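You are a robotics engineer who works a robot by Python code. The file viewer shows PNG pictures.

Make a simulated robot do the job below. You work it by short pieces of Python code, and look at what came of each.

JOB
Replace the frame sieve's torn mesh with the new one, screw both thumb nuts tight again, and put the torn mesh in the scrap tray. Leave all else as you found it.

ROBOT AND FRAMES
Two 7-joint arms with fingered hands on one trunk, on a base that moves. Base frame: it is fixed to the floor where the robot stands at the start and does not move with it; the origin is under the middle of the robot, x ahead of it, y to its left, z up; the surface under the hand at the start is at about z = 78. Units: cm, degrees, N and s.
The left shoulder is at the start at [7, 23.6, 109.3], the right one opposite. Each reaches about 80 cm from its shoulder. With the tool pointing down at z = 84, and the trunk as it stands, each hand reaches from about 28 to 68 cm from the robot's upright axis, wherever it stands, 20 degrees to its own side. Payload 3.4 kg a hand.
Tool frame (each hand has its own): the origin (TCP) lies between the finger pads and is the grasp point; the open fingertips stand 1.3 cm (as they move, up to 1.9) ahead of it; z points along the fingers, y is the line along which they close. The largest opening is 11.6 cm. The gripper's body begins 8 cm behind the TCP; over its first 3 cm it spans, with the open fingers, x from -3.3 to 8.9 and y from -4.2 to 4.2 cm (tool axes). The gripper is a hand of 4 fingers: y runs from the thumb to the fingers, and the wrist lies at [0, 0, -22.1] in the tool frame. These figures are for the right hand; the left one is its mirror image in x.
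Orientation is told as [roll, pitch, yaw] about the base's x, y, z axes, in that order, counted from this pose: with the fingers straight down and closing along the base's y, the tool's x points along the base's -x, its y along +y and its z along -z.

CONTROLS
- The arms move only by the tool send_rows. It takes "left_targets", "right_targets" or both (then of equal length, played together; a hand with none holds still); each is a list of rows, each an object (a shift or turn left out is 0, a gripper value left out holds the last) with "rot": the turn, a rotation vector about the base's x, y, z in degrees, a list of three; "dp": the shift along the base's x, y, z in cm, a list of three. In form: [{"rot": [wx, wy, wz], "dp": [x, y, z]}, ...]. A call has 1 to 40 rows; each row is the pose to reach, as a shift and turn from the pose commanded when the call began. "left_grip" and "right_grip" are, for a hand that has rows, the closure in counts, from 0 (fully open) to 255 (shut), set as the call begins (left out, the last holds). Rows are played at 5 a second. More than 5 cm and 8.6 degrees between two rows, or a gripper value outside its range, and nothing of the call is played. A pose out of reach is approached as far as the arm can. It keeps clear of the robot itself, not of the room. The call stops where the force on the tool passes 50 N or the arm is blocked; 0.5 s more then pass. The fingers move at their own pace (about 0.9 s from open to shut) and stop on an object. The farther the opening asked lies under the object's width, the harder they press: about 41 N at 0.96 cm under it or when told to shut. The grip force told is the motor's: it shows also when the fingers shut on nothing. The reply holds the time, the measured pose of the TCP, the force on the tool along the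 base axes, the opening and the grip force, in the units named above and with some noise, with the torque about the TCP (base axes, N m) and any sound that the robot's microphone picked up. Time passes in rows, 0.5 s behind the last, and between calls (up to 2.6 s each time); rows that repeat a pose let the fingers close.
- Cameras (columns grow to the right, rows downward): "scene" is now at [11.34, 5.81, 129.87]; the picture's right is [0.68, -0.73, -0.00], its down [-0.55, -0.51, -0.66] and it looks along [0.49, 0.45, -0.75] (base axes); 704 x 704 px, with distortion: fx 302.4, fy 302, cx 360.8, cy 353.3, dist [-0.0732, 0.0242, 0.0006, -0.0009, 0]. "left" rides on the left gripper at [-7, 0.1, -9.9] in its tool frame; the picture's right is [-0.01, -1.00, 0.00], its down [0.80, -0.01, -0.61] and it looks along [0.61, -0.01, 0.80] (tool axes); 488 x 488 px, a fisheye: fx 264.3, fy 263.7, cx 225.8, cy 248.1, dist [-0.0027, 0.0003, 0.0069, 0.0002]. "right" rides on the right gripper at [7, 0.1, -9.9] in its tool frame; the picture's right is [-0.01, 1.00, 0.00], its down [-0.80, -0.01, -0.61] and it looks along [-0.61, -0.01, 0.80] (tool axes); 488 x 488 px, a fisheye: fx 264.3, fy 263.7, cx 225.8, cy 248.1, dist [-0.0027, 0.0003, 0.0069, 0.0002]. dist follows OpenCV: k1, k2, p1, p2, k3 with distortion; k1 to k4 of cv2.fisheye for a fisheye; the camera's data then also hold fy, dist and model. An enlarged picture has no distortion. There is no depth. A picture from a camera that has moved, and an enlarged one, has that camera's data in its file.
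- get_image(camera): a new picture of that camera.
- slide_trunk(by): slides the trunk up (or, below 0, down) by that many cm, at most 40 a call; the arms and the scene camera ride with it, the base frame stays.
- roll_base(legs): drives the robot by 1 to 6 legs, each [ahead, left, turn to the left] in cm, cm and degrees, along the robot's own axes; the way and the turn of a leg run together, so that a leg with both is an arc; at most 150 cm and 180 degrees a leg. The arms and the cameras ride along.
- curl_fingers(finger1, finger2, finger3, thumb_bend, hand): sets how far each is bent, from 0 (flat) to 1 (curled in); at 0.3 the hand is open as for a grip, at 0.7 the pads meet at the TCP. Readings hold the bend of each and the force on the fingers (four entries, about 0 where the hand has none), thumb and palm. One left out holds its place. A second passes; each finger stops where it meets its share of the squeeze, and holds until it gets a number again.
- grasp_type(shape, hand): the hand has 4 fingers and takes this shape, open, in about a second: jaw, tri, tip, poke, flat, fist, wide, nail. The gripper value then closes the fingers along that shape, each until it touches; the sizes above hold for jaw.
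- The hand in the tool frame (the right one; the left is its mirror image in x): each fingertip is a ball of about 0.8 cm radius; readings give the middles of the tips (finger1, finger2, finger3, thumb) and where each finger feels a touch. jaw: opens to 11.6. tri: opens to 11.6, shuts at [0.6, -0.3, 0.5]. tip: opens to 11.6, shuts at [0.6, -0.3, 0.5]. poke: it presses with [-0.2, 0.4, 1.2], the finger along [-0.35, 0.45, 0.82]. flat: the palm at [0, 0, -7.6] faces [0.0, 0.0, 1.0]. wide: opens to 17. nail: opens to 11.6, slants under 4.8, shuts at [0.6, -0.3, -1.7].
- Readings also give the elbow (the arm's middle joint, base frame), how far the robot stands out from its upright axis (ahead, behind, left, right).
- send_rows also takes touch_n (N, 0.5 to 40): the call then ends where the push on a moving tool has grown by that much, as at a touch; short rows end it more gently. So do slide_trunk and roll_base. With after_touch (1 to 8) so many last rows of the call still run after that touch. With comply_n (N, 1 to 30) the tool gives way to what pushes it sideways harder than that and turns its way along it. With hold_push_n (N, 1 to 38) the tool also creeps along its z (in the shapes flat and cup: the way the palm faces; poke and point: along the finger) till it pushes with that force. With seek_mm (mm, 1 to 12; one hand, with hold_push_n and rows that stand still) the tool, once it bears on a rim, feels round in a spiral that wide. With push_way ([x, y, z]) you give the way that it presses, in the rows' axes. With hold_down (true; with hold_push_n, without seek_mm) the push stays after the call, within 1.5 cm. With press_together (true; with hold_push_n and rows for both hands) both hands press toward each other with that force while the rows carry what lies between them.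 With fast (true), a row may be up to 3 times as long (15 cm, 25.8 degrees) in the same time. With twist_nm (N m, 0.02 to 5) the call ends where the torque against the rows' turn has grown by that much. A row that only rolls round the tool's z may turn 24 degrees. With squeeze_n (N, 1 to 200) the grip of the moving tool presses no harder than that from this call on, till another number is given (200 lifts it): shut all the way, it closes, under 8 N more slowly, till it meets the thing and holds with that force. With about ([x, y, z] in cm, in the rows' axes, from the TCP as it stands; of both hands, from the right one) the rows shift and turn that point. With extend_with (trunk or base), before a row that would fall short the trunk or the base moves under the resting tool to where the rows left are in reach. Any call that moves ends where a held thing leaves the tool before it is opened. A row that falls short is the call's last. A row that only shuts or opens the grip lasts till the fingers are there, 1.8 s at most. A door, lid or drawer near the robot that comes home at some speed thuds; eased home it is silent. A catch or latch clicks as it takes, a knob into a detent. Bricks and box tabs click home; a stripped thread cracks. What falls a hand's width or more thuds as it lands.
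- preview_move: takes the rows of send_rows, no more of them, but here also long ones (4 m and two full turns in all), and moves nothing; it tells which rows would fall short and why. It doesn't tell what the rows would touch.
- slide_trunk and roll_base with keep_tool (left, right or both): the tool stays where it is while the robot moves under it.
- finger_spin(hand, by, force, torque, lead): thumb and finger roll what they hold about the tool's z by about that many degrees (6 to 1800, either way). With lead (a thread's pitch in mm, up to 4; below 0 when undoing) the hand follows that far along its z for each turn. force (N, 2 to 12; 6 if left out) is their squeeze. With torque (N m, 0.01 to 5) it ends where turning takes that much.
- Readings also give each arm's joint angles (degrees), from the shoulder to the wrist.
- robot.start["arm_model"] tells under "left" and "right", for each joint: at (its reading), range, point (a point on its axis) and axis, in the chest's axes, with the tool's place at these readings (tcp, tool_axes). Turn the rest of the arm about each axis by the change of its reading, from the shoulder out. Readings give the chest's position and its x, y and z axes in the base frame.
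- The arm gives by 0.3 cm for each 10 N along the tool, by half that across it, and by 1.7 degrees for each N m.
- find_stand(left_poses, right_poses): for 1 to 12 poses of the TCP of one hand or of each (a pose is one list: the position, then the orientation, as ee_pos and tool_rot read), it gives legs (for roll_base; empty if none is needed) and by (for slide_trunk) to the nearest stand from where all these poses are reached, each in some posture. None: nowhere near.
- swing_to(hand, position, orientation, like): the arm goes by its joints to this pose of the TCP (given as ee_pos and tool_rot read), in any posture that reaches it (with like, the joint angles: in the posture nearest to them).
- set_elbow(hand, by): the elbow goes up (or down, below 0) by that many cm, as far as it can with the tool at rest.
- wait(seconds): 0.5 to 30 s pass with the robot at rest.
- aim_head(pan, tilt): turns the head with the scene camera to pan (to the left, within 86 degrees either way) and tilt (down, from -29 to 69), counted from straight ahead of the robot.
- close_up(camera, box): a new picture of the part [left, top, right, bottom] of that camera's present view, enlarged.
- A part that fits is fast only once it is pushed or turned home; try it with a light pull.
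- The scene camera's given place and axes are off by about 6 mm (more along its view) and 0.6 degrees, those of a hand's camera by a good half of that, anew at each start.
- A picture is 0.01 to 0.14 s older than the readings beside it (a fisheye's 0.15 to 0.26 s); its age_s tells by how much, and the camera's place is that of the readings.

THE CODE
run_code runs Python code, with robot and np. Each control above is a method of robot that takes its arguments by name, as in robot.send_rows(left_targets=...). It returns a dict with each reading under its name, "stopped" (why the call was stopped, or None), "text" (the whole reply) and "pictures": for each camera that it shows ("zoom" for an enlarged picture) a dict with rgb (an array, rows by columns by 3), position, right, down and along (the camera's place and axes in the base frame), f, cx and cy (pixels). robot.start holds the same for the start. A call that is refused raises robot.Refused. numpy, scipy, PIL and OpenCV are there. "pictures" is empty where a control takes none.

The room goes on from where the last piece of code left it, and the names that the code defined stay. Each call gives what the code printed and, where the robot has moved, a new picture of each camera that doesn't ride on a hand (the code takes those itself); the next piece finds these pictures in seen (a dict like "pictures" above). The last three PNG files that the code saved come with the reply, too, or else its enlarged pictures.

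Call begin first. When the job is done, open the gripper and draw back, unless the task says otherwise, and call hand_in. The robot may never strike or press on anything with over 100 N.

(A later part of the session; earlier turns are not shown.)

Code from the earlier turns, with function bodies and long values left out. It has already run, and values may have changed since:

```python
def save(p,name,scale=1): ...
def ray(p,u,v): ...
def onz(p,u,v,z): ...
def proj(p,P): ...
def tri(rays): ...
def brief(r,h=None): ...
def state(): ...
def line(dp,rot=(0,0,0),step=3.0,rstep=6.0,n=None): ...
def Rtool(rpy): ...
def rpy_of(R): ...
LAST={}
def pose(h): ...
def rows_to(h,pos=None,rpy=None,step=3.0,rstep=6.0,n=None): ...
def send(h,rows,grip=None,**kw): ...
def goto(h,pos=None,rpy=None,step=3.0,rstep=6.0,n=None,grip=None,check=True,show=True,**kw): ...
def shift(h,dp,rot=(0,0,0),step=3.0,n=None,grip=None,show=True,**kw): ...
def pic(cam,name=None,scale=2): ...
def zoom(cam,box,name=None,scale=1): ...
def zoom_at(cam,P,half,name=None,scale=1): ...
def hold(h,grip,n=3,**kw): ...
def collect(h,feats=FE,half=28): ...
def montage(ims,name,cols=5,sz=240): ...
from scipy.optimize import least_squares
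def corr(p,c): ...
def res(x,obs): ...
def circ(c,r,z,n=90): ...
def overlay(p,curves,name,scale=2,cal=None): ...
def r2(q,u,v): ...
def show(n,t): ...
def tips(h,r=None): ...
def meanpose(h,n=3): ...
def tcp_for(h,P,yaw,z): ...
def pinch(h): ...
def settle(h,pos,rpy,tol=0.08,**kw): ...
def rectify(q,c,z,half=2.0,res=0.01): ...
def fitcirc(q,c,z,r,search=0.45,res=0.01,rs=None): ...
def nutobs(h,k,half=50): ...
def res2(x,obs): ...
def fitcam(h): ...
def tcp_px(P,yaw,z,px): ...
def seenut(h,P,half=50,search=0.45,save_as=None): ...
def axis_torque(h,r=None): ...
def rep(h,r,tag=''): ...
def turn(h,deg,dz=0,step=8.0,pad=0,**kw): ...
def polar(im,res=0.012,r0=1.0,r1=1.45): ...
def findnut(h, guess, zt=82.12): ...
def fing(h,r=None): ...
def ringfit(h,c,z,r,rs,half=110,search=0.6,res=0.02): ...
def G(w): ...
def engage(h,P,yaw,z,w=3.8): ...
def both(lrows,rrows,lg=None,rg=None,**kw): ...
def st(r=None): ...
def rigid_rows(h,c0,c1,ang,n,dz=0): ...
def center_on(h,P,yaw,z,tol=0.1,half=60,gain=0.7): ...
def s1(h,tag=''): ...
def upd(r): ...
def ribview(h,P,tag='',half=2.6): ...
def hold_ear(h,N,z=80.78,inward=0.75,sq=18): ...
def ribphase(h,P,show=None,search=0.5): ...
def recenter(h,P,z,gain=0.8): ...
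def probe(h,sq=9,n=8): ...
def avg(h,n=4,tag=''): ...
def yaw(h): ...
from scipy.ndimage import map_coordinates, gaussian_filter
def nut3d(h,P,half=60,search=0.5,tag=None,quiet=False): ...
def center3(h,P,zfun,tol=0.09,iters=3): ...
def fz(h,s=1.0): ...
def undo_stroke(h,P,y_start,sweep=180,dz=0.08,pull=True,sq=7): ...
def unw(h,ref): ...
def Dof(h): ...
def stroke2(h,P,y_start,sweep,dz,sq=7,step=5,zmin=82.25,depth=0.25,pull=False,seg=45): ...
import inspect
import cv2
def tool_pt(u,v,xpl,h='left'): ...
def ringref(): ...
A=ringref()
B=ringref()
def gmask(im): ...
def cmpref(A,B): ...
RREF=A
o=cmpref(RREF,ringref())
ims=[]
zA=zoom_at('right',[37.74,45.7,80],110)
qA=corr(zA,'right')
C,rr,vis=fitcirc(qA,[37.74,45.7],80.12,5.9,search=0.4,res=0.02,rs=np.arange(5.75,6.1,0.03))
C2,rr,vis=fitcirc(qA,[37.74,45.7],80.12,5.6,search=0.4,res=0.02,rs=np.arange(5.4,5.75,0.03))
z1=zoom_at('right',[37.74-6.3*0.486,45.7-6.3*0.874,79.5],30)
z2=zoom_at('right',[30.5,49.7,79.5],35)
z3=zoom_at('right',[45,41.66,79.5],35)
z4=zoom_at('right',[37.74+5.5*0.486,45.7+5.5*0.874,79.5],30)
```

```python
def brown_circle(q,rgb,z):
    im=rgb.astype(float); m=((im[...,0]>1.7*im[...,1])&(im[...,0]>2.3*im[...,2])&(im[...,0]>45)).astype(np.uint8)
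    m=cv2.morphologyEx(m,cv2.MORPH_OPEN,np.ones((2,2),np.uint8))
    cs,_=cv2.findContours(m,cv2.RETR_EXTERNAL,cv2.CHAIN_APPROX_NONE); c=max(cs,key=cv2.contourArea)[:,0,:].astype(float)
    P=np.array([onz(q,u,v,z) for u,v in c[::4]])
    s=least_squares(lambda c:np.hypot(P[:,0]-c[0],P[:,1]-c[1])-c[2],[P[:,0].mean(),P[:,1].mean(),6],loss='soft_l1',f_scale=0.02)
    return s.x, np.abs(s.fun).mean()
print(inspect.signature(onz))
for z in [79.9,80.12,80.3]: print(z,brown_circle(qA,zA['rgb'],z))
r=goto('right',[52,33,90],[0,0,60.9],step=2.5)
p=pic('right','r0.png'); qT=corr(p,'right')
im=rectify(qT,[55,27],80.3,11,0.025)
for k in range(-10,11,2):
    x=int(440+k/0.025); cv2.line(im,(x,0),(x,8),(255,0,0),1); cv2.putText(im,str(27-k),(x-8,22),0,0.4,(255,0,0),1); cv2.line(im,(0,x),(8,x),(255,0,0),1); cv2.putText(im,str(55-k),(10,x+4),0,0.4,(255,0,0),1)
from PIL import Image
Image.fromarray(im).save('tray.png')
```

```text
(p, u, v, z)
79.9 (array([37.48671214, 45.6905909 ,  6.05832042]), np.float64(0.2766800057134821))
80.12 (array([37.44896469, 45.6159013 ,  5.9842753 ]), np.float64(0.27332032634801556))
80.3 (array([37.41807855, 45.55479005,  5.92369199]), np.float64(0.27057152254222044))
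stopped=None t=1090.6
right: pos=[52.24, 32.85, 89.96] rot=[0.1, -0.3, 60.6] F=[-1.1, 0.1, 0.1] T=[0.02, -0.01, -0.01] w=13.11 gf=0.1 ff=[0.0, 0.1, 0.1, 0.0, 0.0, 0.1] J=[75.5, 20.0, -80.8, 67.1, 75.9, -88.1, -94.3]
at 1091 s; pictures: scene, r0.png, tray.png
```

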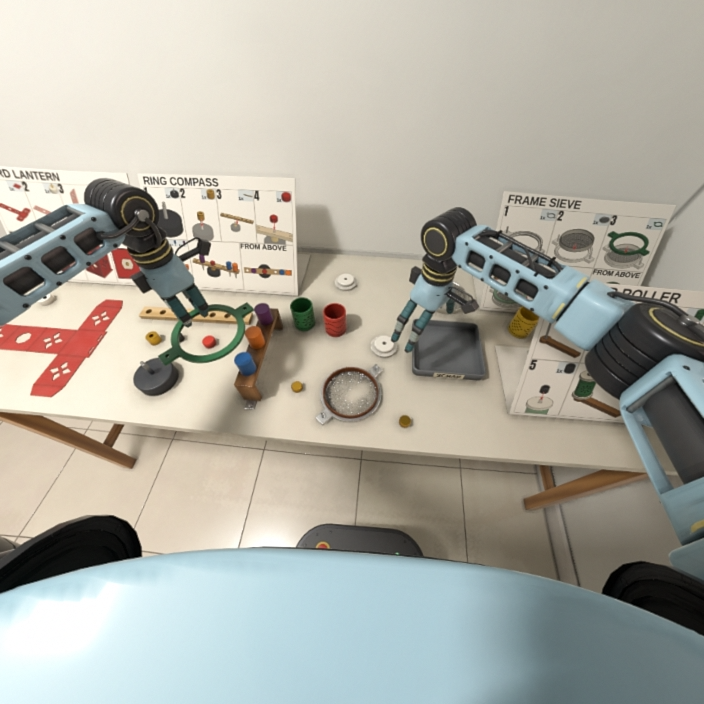

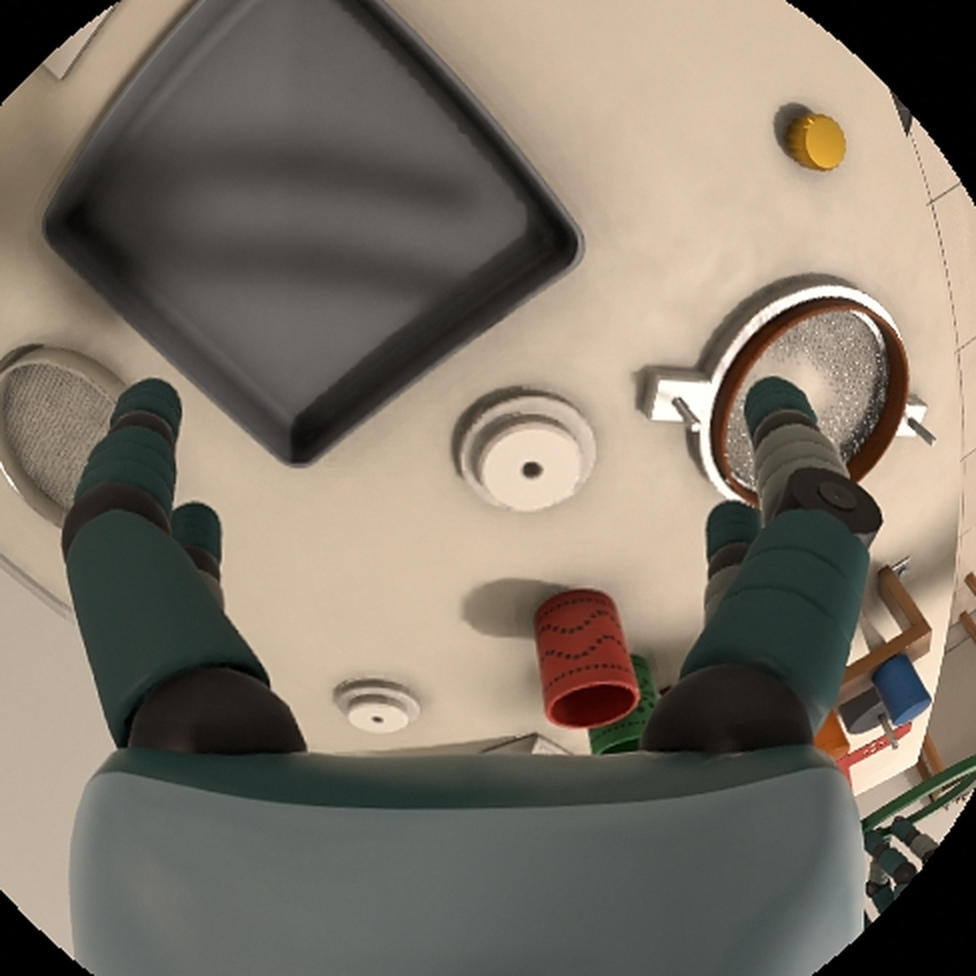

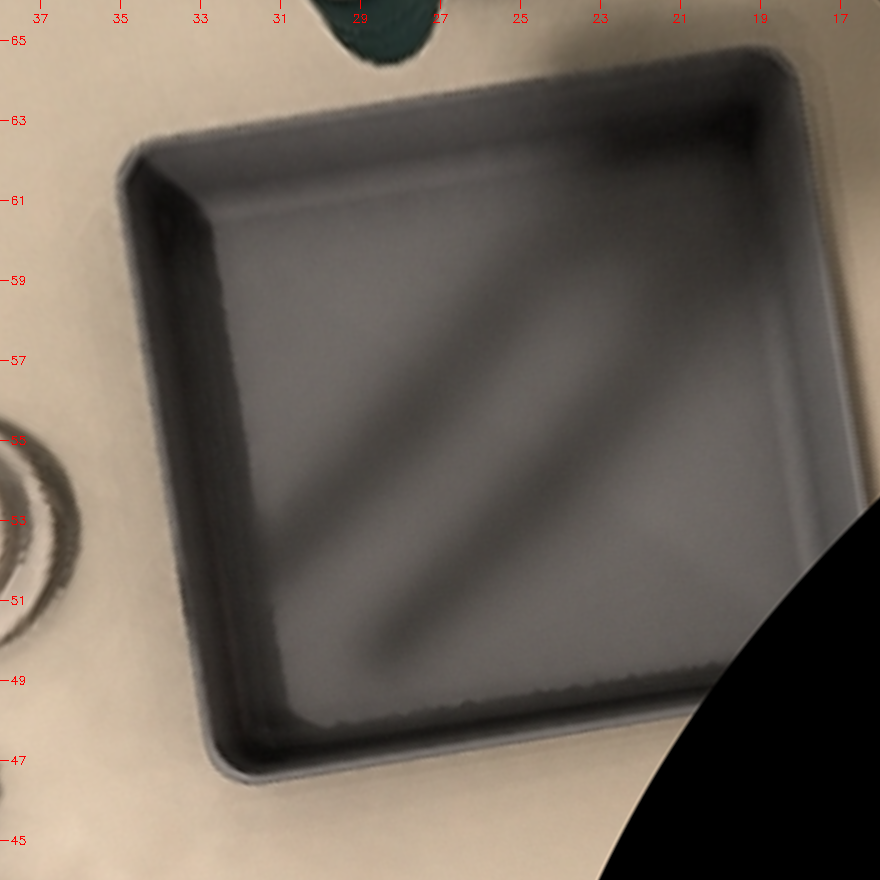

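```python
q1=qT
r=goto('right',[58,31,87],[0,0,54],step=2.5)
p=pic('right','r0.png'); q2=corr(p,'right')
outs=[]
for z in [80.3,80.8,81.3]:
    a=rectify(q1,[55.5,26],z,11,0.04); b=rectify(q2,[55.5,26],z,11,0.04)
    ea=cv2.Canny(cv2.GaussianBlur(a,(0,0),1.2),30,70); eb=cv2.Canny(cv2.GaussianBlur(b,(0,0),1.2),30,70)
    o=(a*0.5).astype(np.uint8); o[ea>0]=[255,0,0]; o[eb>0]=[0,255,255]; cv2.putText(o,str(z),(5,25),0,0.8,(255,255,0),2); outs.append(o)
montage(outs,'m.png',3,550)
print(robot.preview_move(right_targets=rows_to('right',[55.5,26,80],[0,0,54],3,6,None))['text'])
```

```text
stopped=None t=1092.4
right: pos=[58.16, 31.23, 86.95] rot=[-0.1, 0.1, 54.2] F=[0.3, 0.6, -0.8] T=[0.02, -0.01, -0.03] w=13.11 gf=0.1 ff=[0.1, 0.0, 0.0, 0.0, 0.0, 0.0] J=[75.5, 8.5, -80.0, 37.5, 74.9, -83.2, -105.5]
every row is in reach
right fingertips at the last pose, as now bent (base frame): [[48.1, 28.8, 80.0], [50.4, 31.8, 80.0], [62.4, 23.1, 80.0], [60.2, 19.9, 80.0]]
at 1092 s; pictures: scene, r0.png, m.png
```

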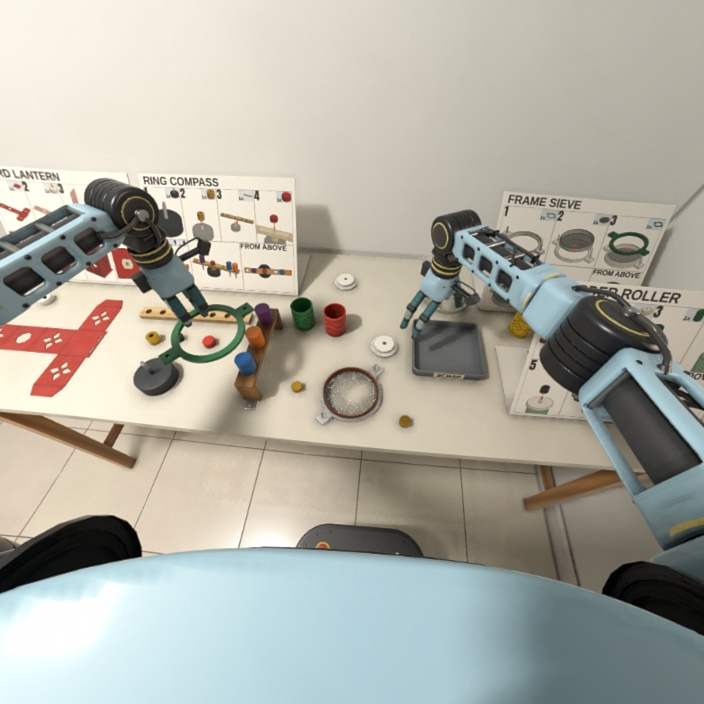

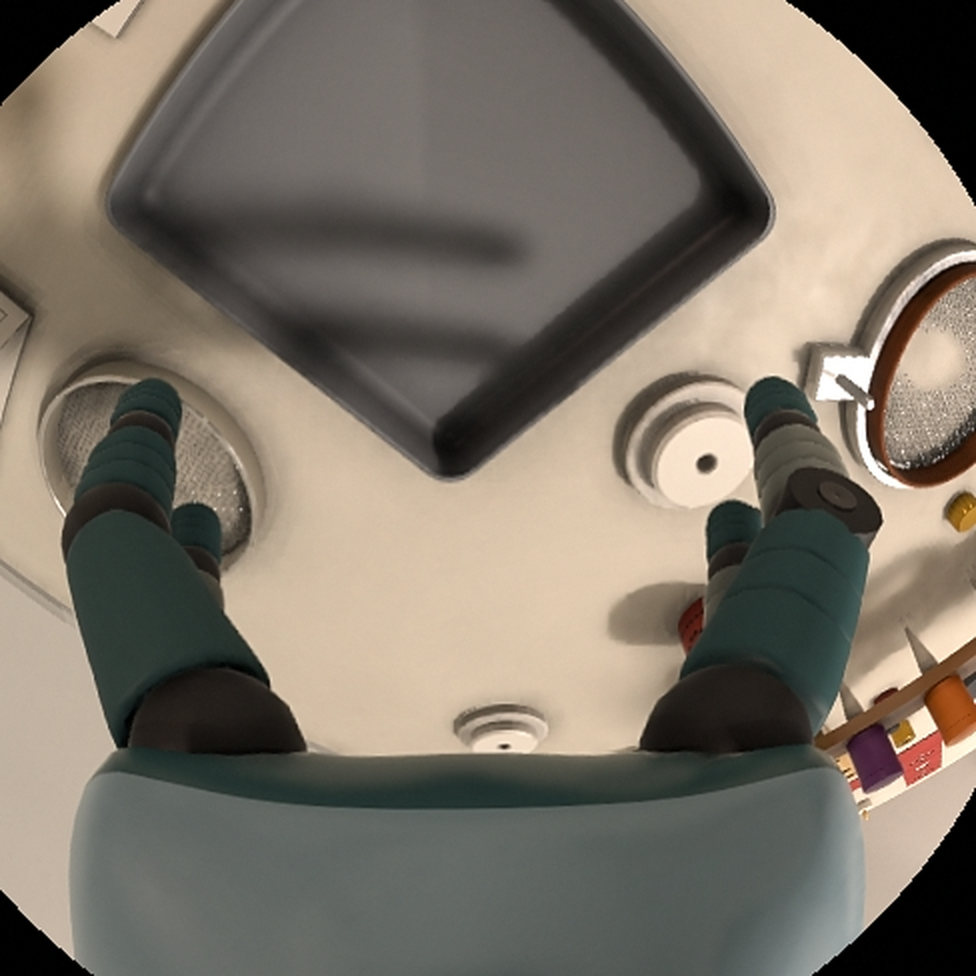

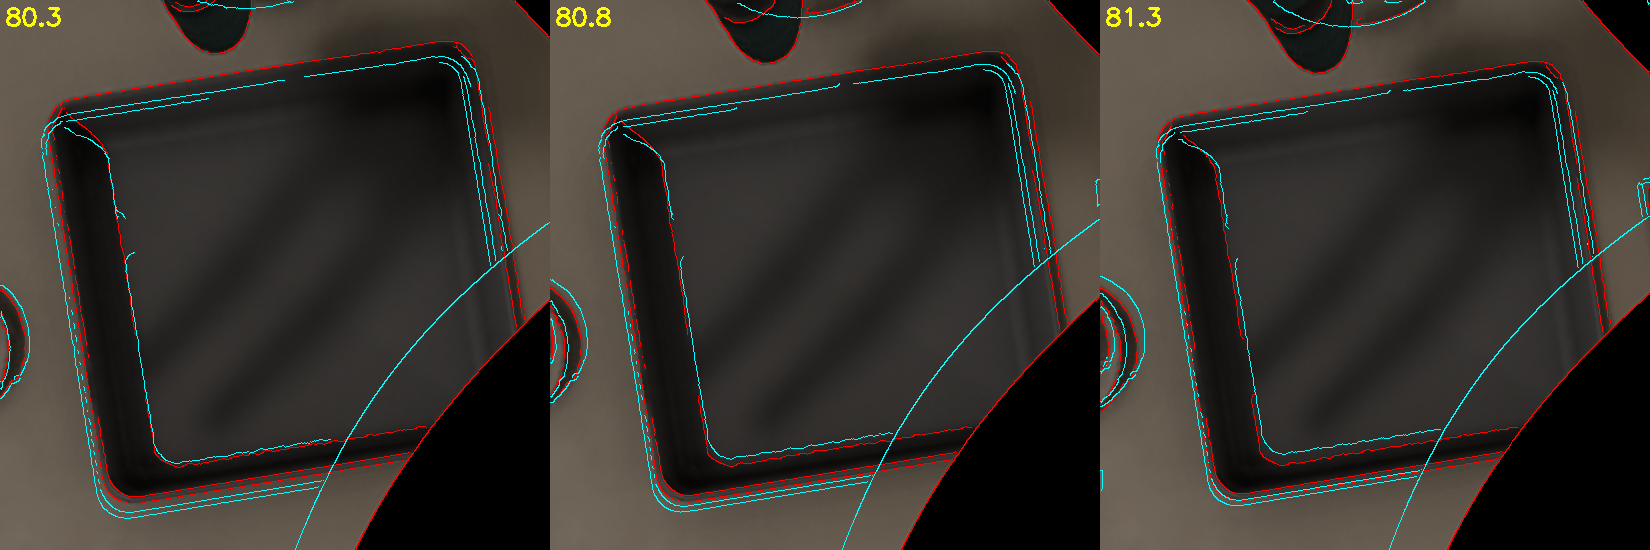

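```python
upd(robot.wait(seconds=1)); p=pic('right'); q2=corr(p,'right'); print(LAST['right_elbow'], LAST['right_joint angles'])
zN=zoom_at('right',[74.2,27.3,79],75,'new.png')
r=goto('right',[49,34,92],[0,0,54],step=2.5)
upd(robot.wait(seconds=1)); p=pic('right','r0.png'); q1=corr(p,'right'); print(LAST['right_elbow'])
outs=[]
for z in [80.3,80.8,81.3]:
    a=rectify(q1,[55.5,26],z,11,0.04); b=rectify(q2,[55.5,26],z,11,0.04)
    ea=cv2.Canny(cv2.GaussianBlur(a,(0,0),1.2),30,70); eb=cv2.Canny(cv2.GaussianBlur(b,(0,0),1.2),30,70)
    o=(a*0.5).astype(np.uint8); o[ea>0]=[255,0,0]; o[eb>0]=[0,255,255]; cv2.putText(o,str(z),(5,25),0,0.8,(255,255,0),2); outs.append(o)
montage(outs,'m.png',3,550)
```

```text
[32.54, 14.54, 113.75] [75.5, 8.5, -80.0, 37.4, 74.9, -83.2, -105.5]
stopped=None t=1095.0
right: pos=[48.71, 33.87, 91.88] rot=[-0.2, 0.0, 54.2] F=[0.8, 0.0, 0.0] T=[0.0, 0.0, 0.0] w=13.1 gf=0.0 ff=[0.0, 0.1, 0.0, 0.1, 0.2, 0.1] J=[76.4, 23.3, -80.8, 78.7, 76.7, -91.1, -79.8]
[32.79, 7.32, 114.18]
at 1096 s; pictures: scene, new.png, r0.png, m.png
```

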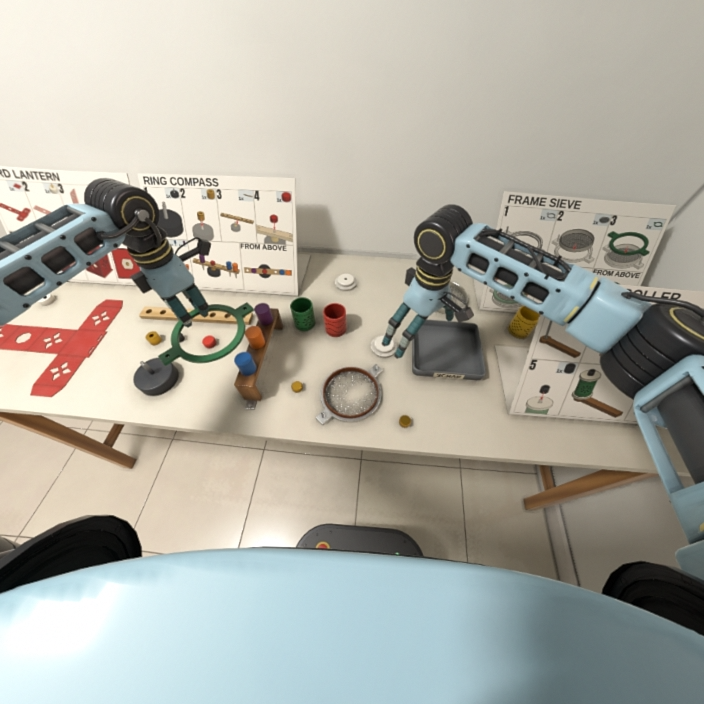

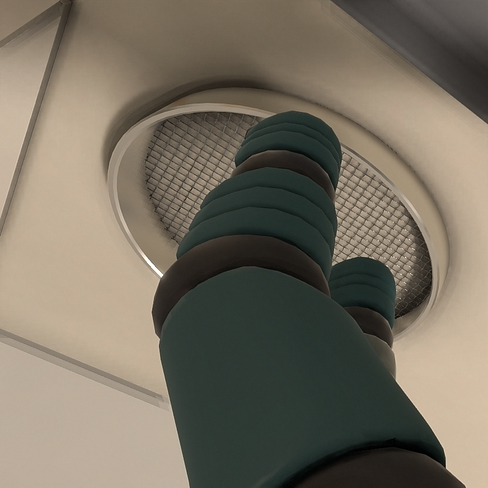

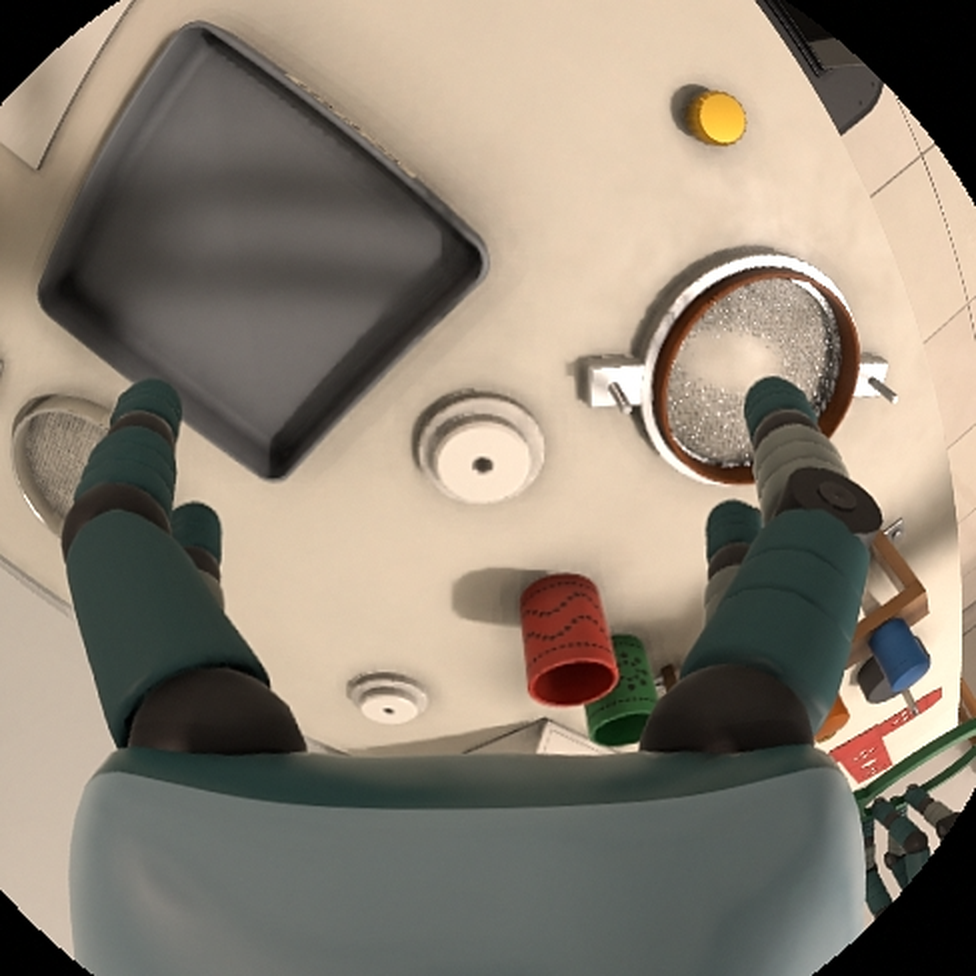

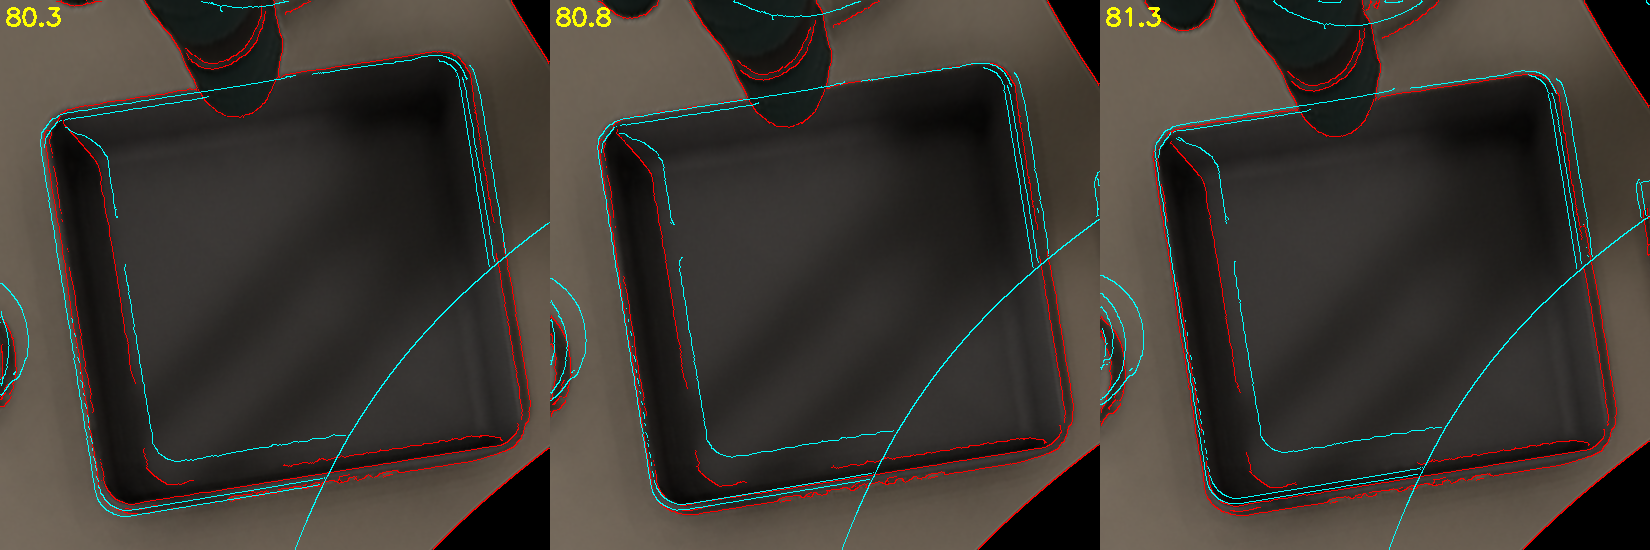

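```python
TRAY=np.array([55.0,25.55])
r=goto('right',[37.74,45.7,85],[0,0,60.9],step=2.5)
r=hold('right',68,n=3); fing('right')
upd(robot.wait(seconds=1))
def rimfit(h,c,z,r0,half=150,dr=0.25,show=True,amin=None):
    zz=zoom_at(h,[c[0],c[1],z],half); q=corr(zz,h)
    return zz,q
p=pic('right','r0.png'); q=corr(p,'right')
im=rectify(q,[37.74,45.7],80.12,8,0.016)
for rad,col in [(6.0,(0,255,0)),(5.6,(0,255,255))]:
    for a in np.arange(0,360,6): cv2.circle(im,(int(500+rad/0.016*np.cos(np.radians(a))),int(500+rad/0.016*np.sin(np.radians(a)))),1,col,-1)
Image.fromarray(im).save('m.png')
```

```text
stopped=None t=1098.8
right: pos=[37.78, 45.84, 85.11] rot=[0.1, 0.0, 60.3] F=[0.0, -0.4, 0.9] T=[0.02, 0.02, -0.01] w=13.1 gf=0.0 ff=[0.0, 0.0, 0.0, 0.0, 0.0, 0.0] J=[69.4, 5.2, -87.8, 77.9, 69.8, -85.8, -67.2]
None wide w 12.5 gf 0.2 bend [0.26, 0.25, 0.26, 0.31] [[1.9, 7.04, 0.19], [-1.91, 7.07, 0.34], [-1.9, -7.0, 0.19], [1.91, -6.93, 0.24]] [0.1, 0.1, 0.0, 0.0, 0.0, 0.0]
at 1101 s; pictures: scene, r0.png, m.png
```

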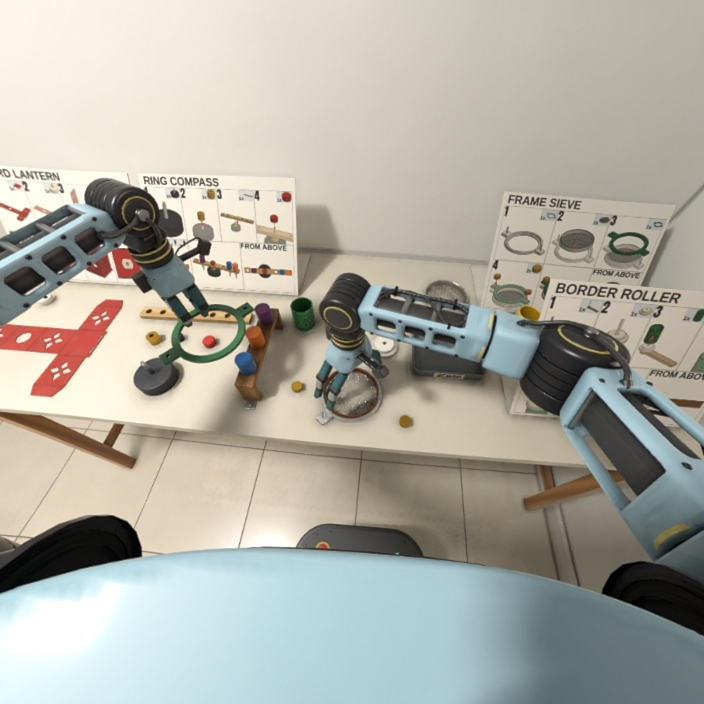

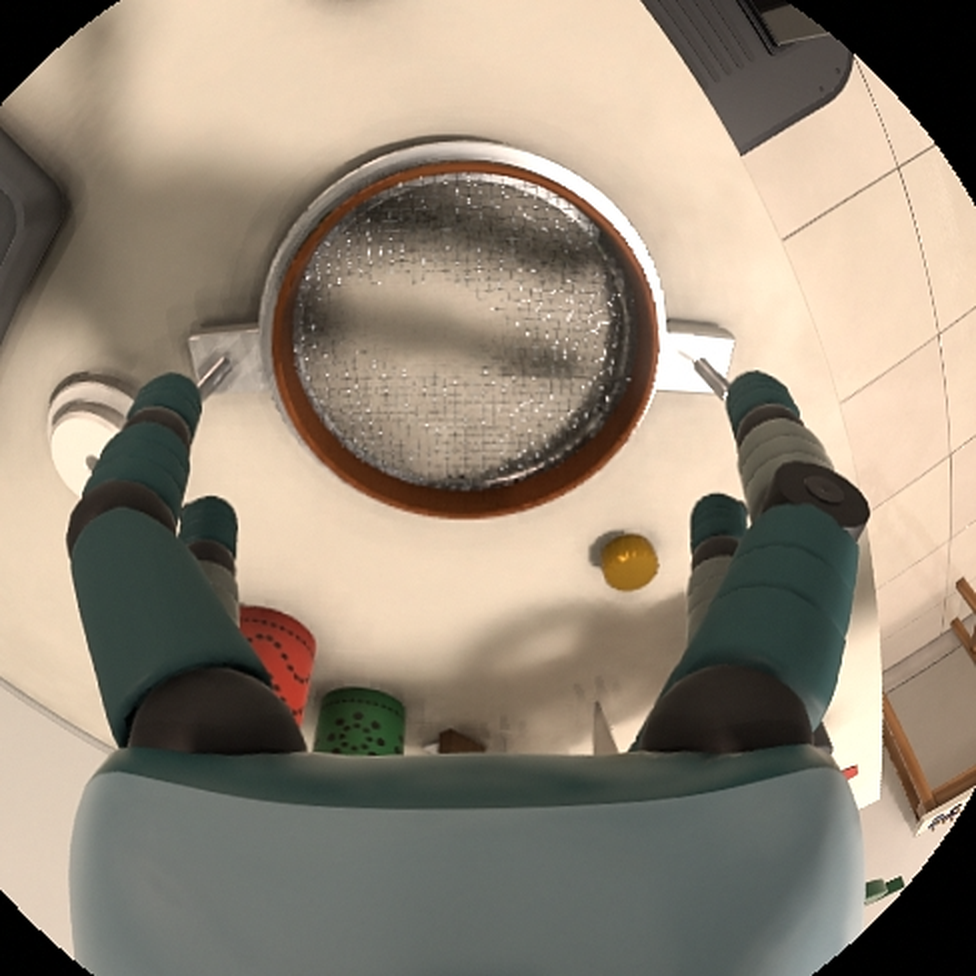

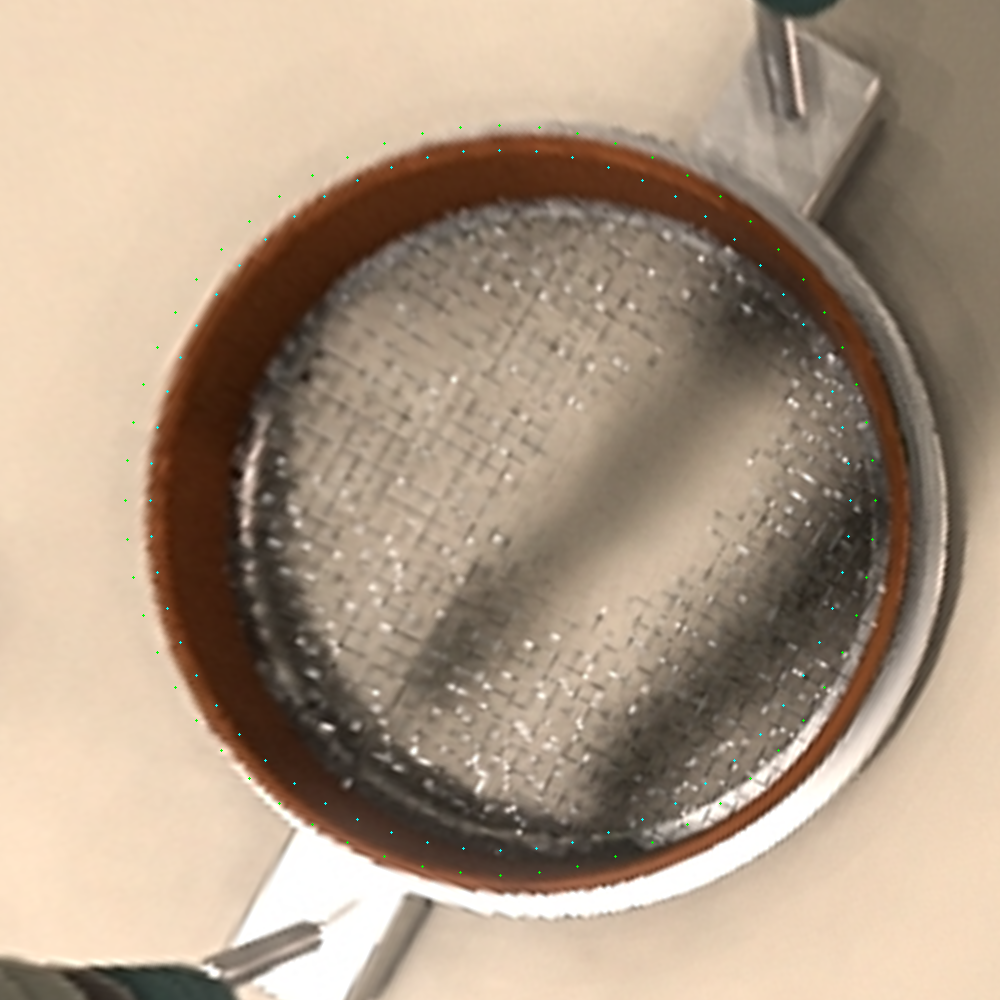

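```python
def edgefit(q,c,z,r0,w=0.35,sign=None,arcs=None,res=0.012,save_as=None):
    # radial edge fit of a circle in the rectified picture
    half=r0+1.0; im=rectify(q,c,z,half,res); n=im.shape[0]
    f=np.stack([gaussian_filter(im[...,k].astype(float),1.5) for k in range(3)],2)
    t=np.linspace(0,2*np.pi,240,endpoint=False); cx=cy=0.; r=r0
    for ww in [w,w*0.5,0.1]:
        rad=np.arange(r-ww,r+ww,0.006)
        X=n/2-.5+(cx+np.outer(rad,np.cos(t)))/res; Y=n/2-.5+(cy+np.outer(rad,np.sin(t)))/res
        v=np.stack([map_coordinates(f[...,k],[Y,X],order=1) for k in range(3)],2)
        g=np.gradient(v,axis=0)
        g=np.linalg.norm(g,axis=2) if sign is None else sign*g[...,1:].sum(2)
        i=g.argmax(0); s=g.max(0); ok=(i>1)&(i<len(rad)-2)&(s>np.percentile(s,25))
        px=cx+rad[i]*np.cos(t); py=cy+rad[i]*np.sin(t)
        sol=least_squares(lambda c:np.hypot(px[ok]-c[0],py[ok]-c[1])-c[2],[cx,cy,r],loss='cauchy',f_scale=0.02); cx,cy,r=sol.x
    vis=im.copy()
    for a in t[::2]: cv2.circle(vis,(int(round(n/2-.5+(cx+r*np.cos(a))/res)),int(round(n/2-.5+(cy+r*np.sin(a))/res))),2,(0,255,0),-1)
    return np.array([c[0]-cy,c[1]-cx,z]),r,np.median(np.abs(sol.fun)),vis
C,rr,e,vis=edgefit(q,[37.53,45.25],80.12,6.1,sign=1); print(C,rr,e)
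r=goto('right',[C[0],C[1],82.0],[0,0,60.9],step=1.0)
upd(robot.wait(seconds=1)); p=pic('right','r0.png'); q=corr(p,'right')
C,rr,e,vis=edgefit(q,C,80.12,6.1,sign=1); pp,R=pose('right'); print(C,rr,e,'tool',R.T@(C-pp))
Image.fromarray(vis).save('m.png')
```

```text
[37.51051644 45.26051759 80.12      ] 6.092396774344888 0.01318370811740266
stopped=None t=1102.1
right: pos=[37.59, 45.15, 82.04] rot=[-0.1, -0.1, 60.7] F=[-0.6, -0.7, -0.4] T=[0.0, 0.03, 0.0] w=12.56 gf=0.1 ff=[0.0, 0.0, 0.0, 0.1, 0.0, 0.0] J=[66.6, 5.7, -89.8, 77.1, 67.3, -82.7, -67.9]
[37.49276138 45.26827154 80.12      ] 6.03322066161698 0.009529088595182866 tool [-0.03371212  0.15855983  1.90978792]
at 1103 s; pictures: scene, r0.png, m.png
```

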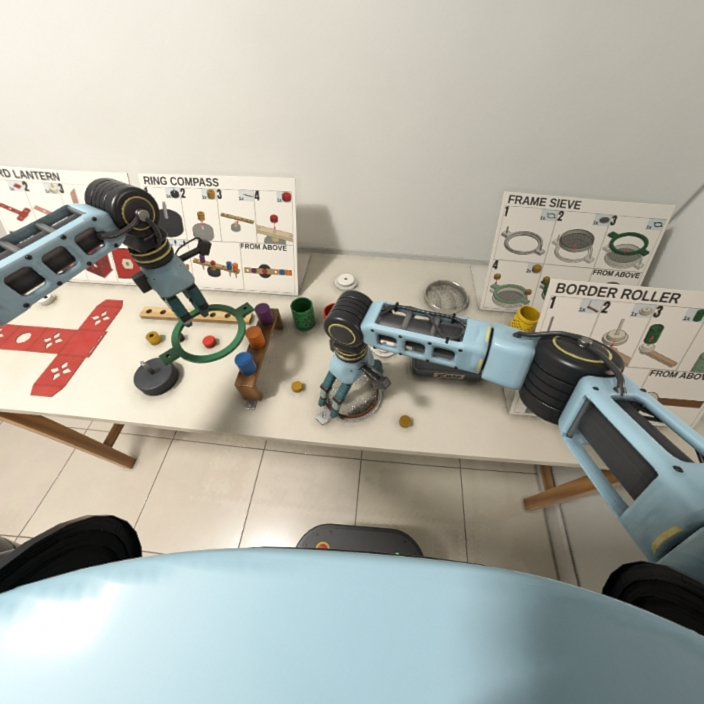

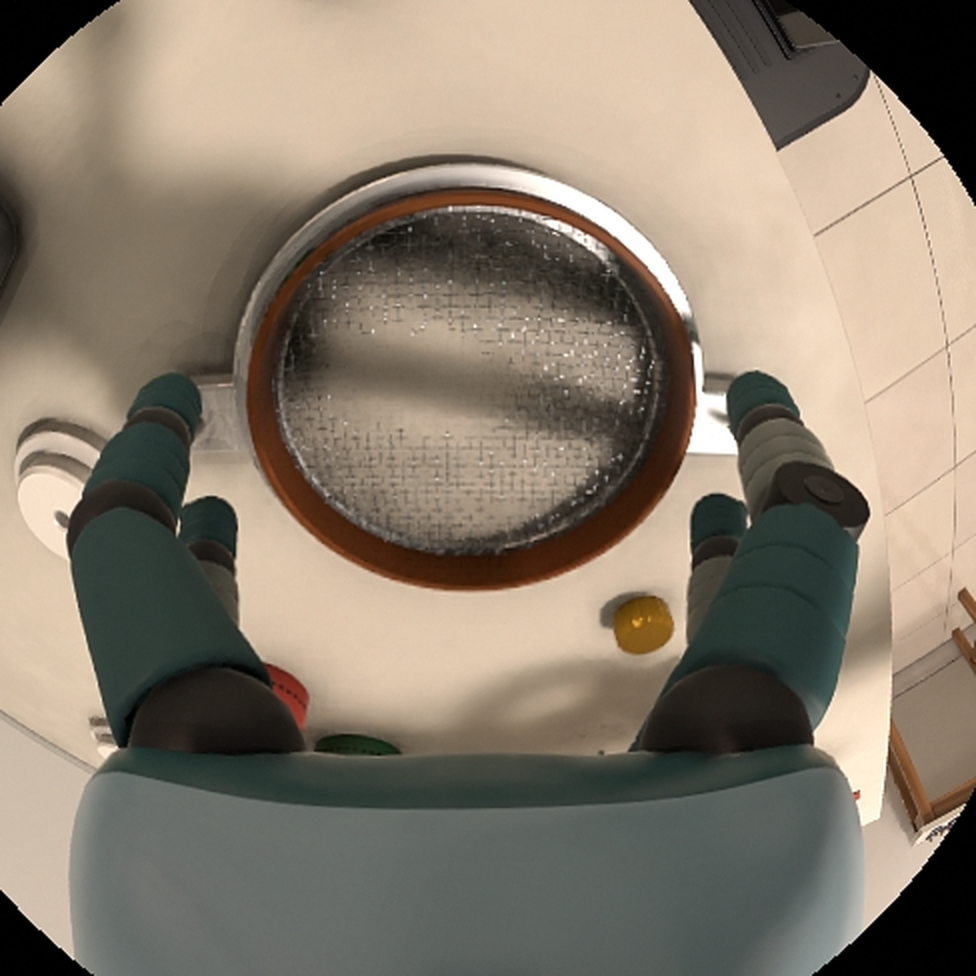

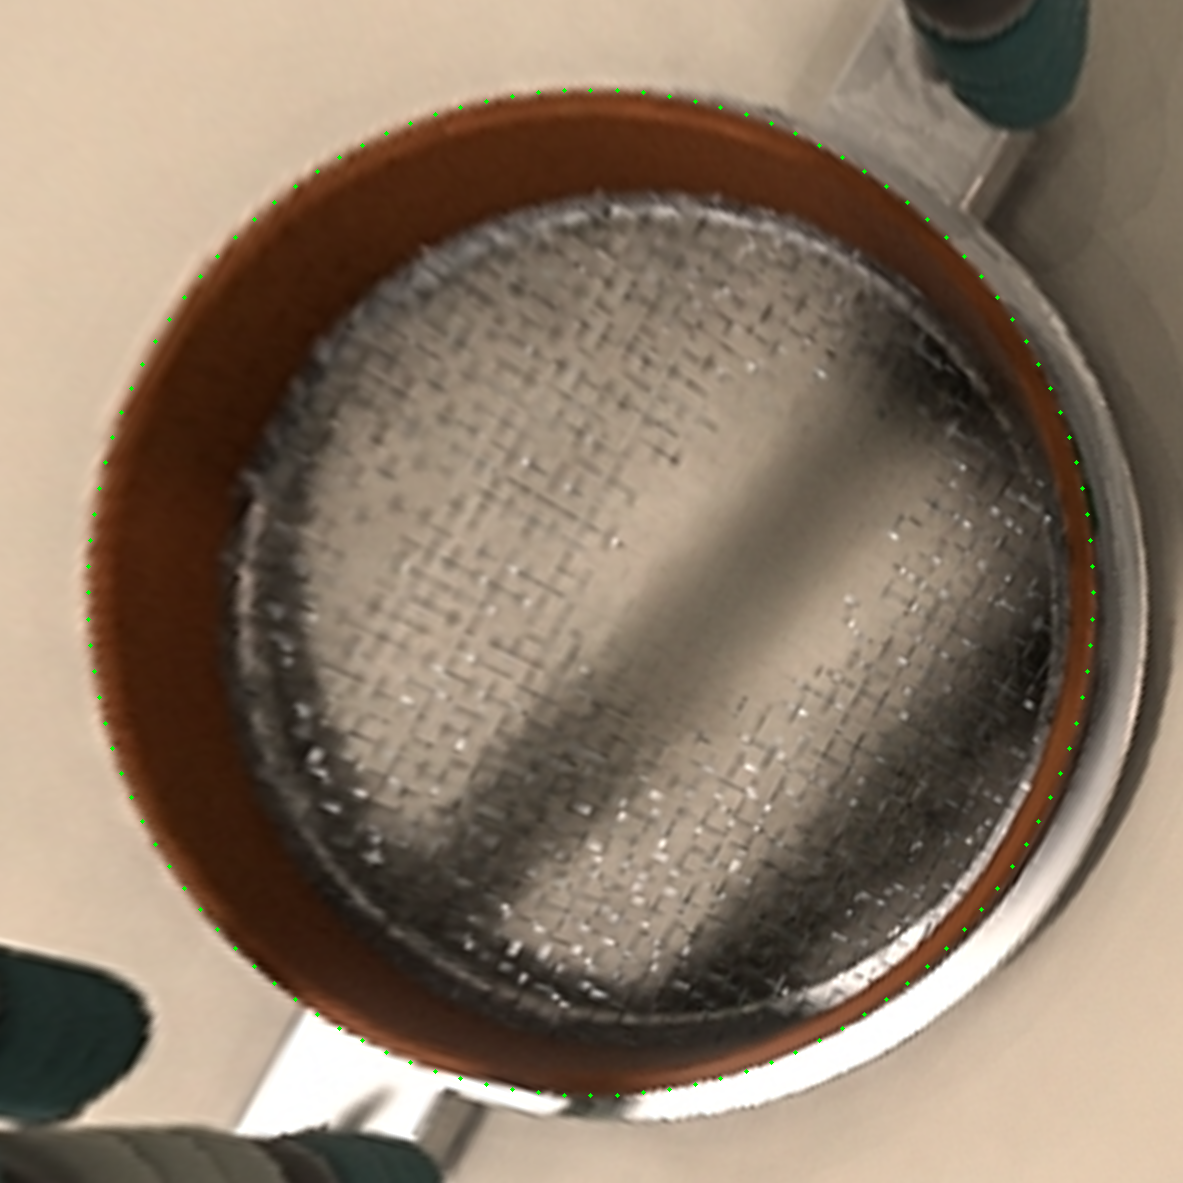

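```python
pp,R=pose('right')
r=shift('right',R@np.array([0,0.12,0.6]),n=2)
r=shift('right',[0,0,-1.7],n=14,touch_n=2.5)
fing('right'); print(r.get('right_touch'))
upd(robot.wait(seconds=0.5)); brief(LAST,'right')
p=pic('right','r0.png'); q=corr(p,'right')
C,rr,e,vis=edgefit(q,C,80.12,6.05,sign=1); pp,R=pose('right'); print(C,rr,e,'tool',R.T@(C-pp))
s=zoom_at('scene',np.array([37.8,45.6,80]),40,'sz.png')
```

```text
stopped=None t=1103.9
right: pos=[37.58, 45.3, 81.46] rot=[-0.1, -0.1, 60.7] F=[0.0, 0.7, -0.4] T=[0.01, 0.01, -0.01] w=12.56 gf=0.0 ff=[0.0, 0.0, 0.0, 0.0, 0.0, 0.1] J=[66.1, 5.4, -90.1, 76.3, 66.9, -82.1, -68.1]
stopped=stopped in row 14 (right hand): the force on the tool changed by as much as was asked; the commanded pose now lies on the row's line, as far along as the tool got t=1107.5
right: pos=[37.54, 45.29, 79.78] rot=[0.0, -0.1, 60.7] F=[0.8, -1.8, 8.5] T=[0.4, 0.48, 0.1] w=12.9 gf=0.0 ff=[0.1, 0.0, 0.0, 0.0, 0.0, 0.1] J=[64.6, 4.7, -90.8, 74.1, 65.9, -80.4, -69.0]
stopped in row 14 (right hand): the force on the tool changed by as much as was asked; the commanded pose now lies on the row's line, as far along as the tool got wide w 12.9 gf 0.0 bend [0.26, 0.26, 0.25, 0.31] [[1.89, 6.97, 0.2], [-1.93, 7.08, 0.2], [-1.95, -7.14, 0.16], [1.91, -6.93, 0.24]] [0.1, 0.0, 0.0, 0.0, 0.0, 0.1]
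None
stopped=None t=1108.0
right: pos=[37.55, 45.29, 79.8] rot=[0.0, -0.2, 60.7] F=[0.6, -0.4, 1.1] T=[0.01, 0.08, -0.02] w=12.59 gf=0.1 ff=[0.3, 0.6, 0.0, 0.0, 0.0, 0.1] J=[64.6, 4.7, -90.8, 74.1, 65.9, -80.4, -69.1]
[37.32970244 45.25730542 80.12      ] 6.05321047163644 0.011558280433471069 tool [ 0.13520386  0.17611458 -0.3204739 ]
at 1108 s; pictures: scene, r0.png, sz.png
```

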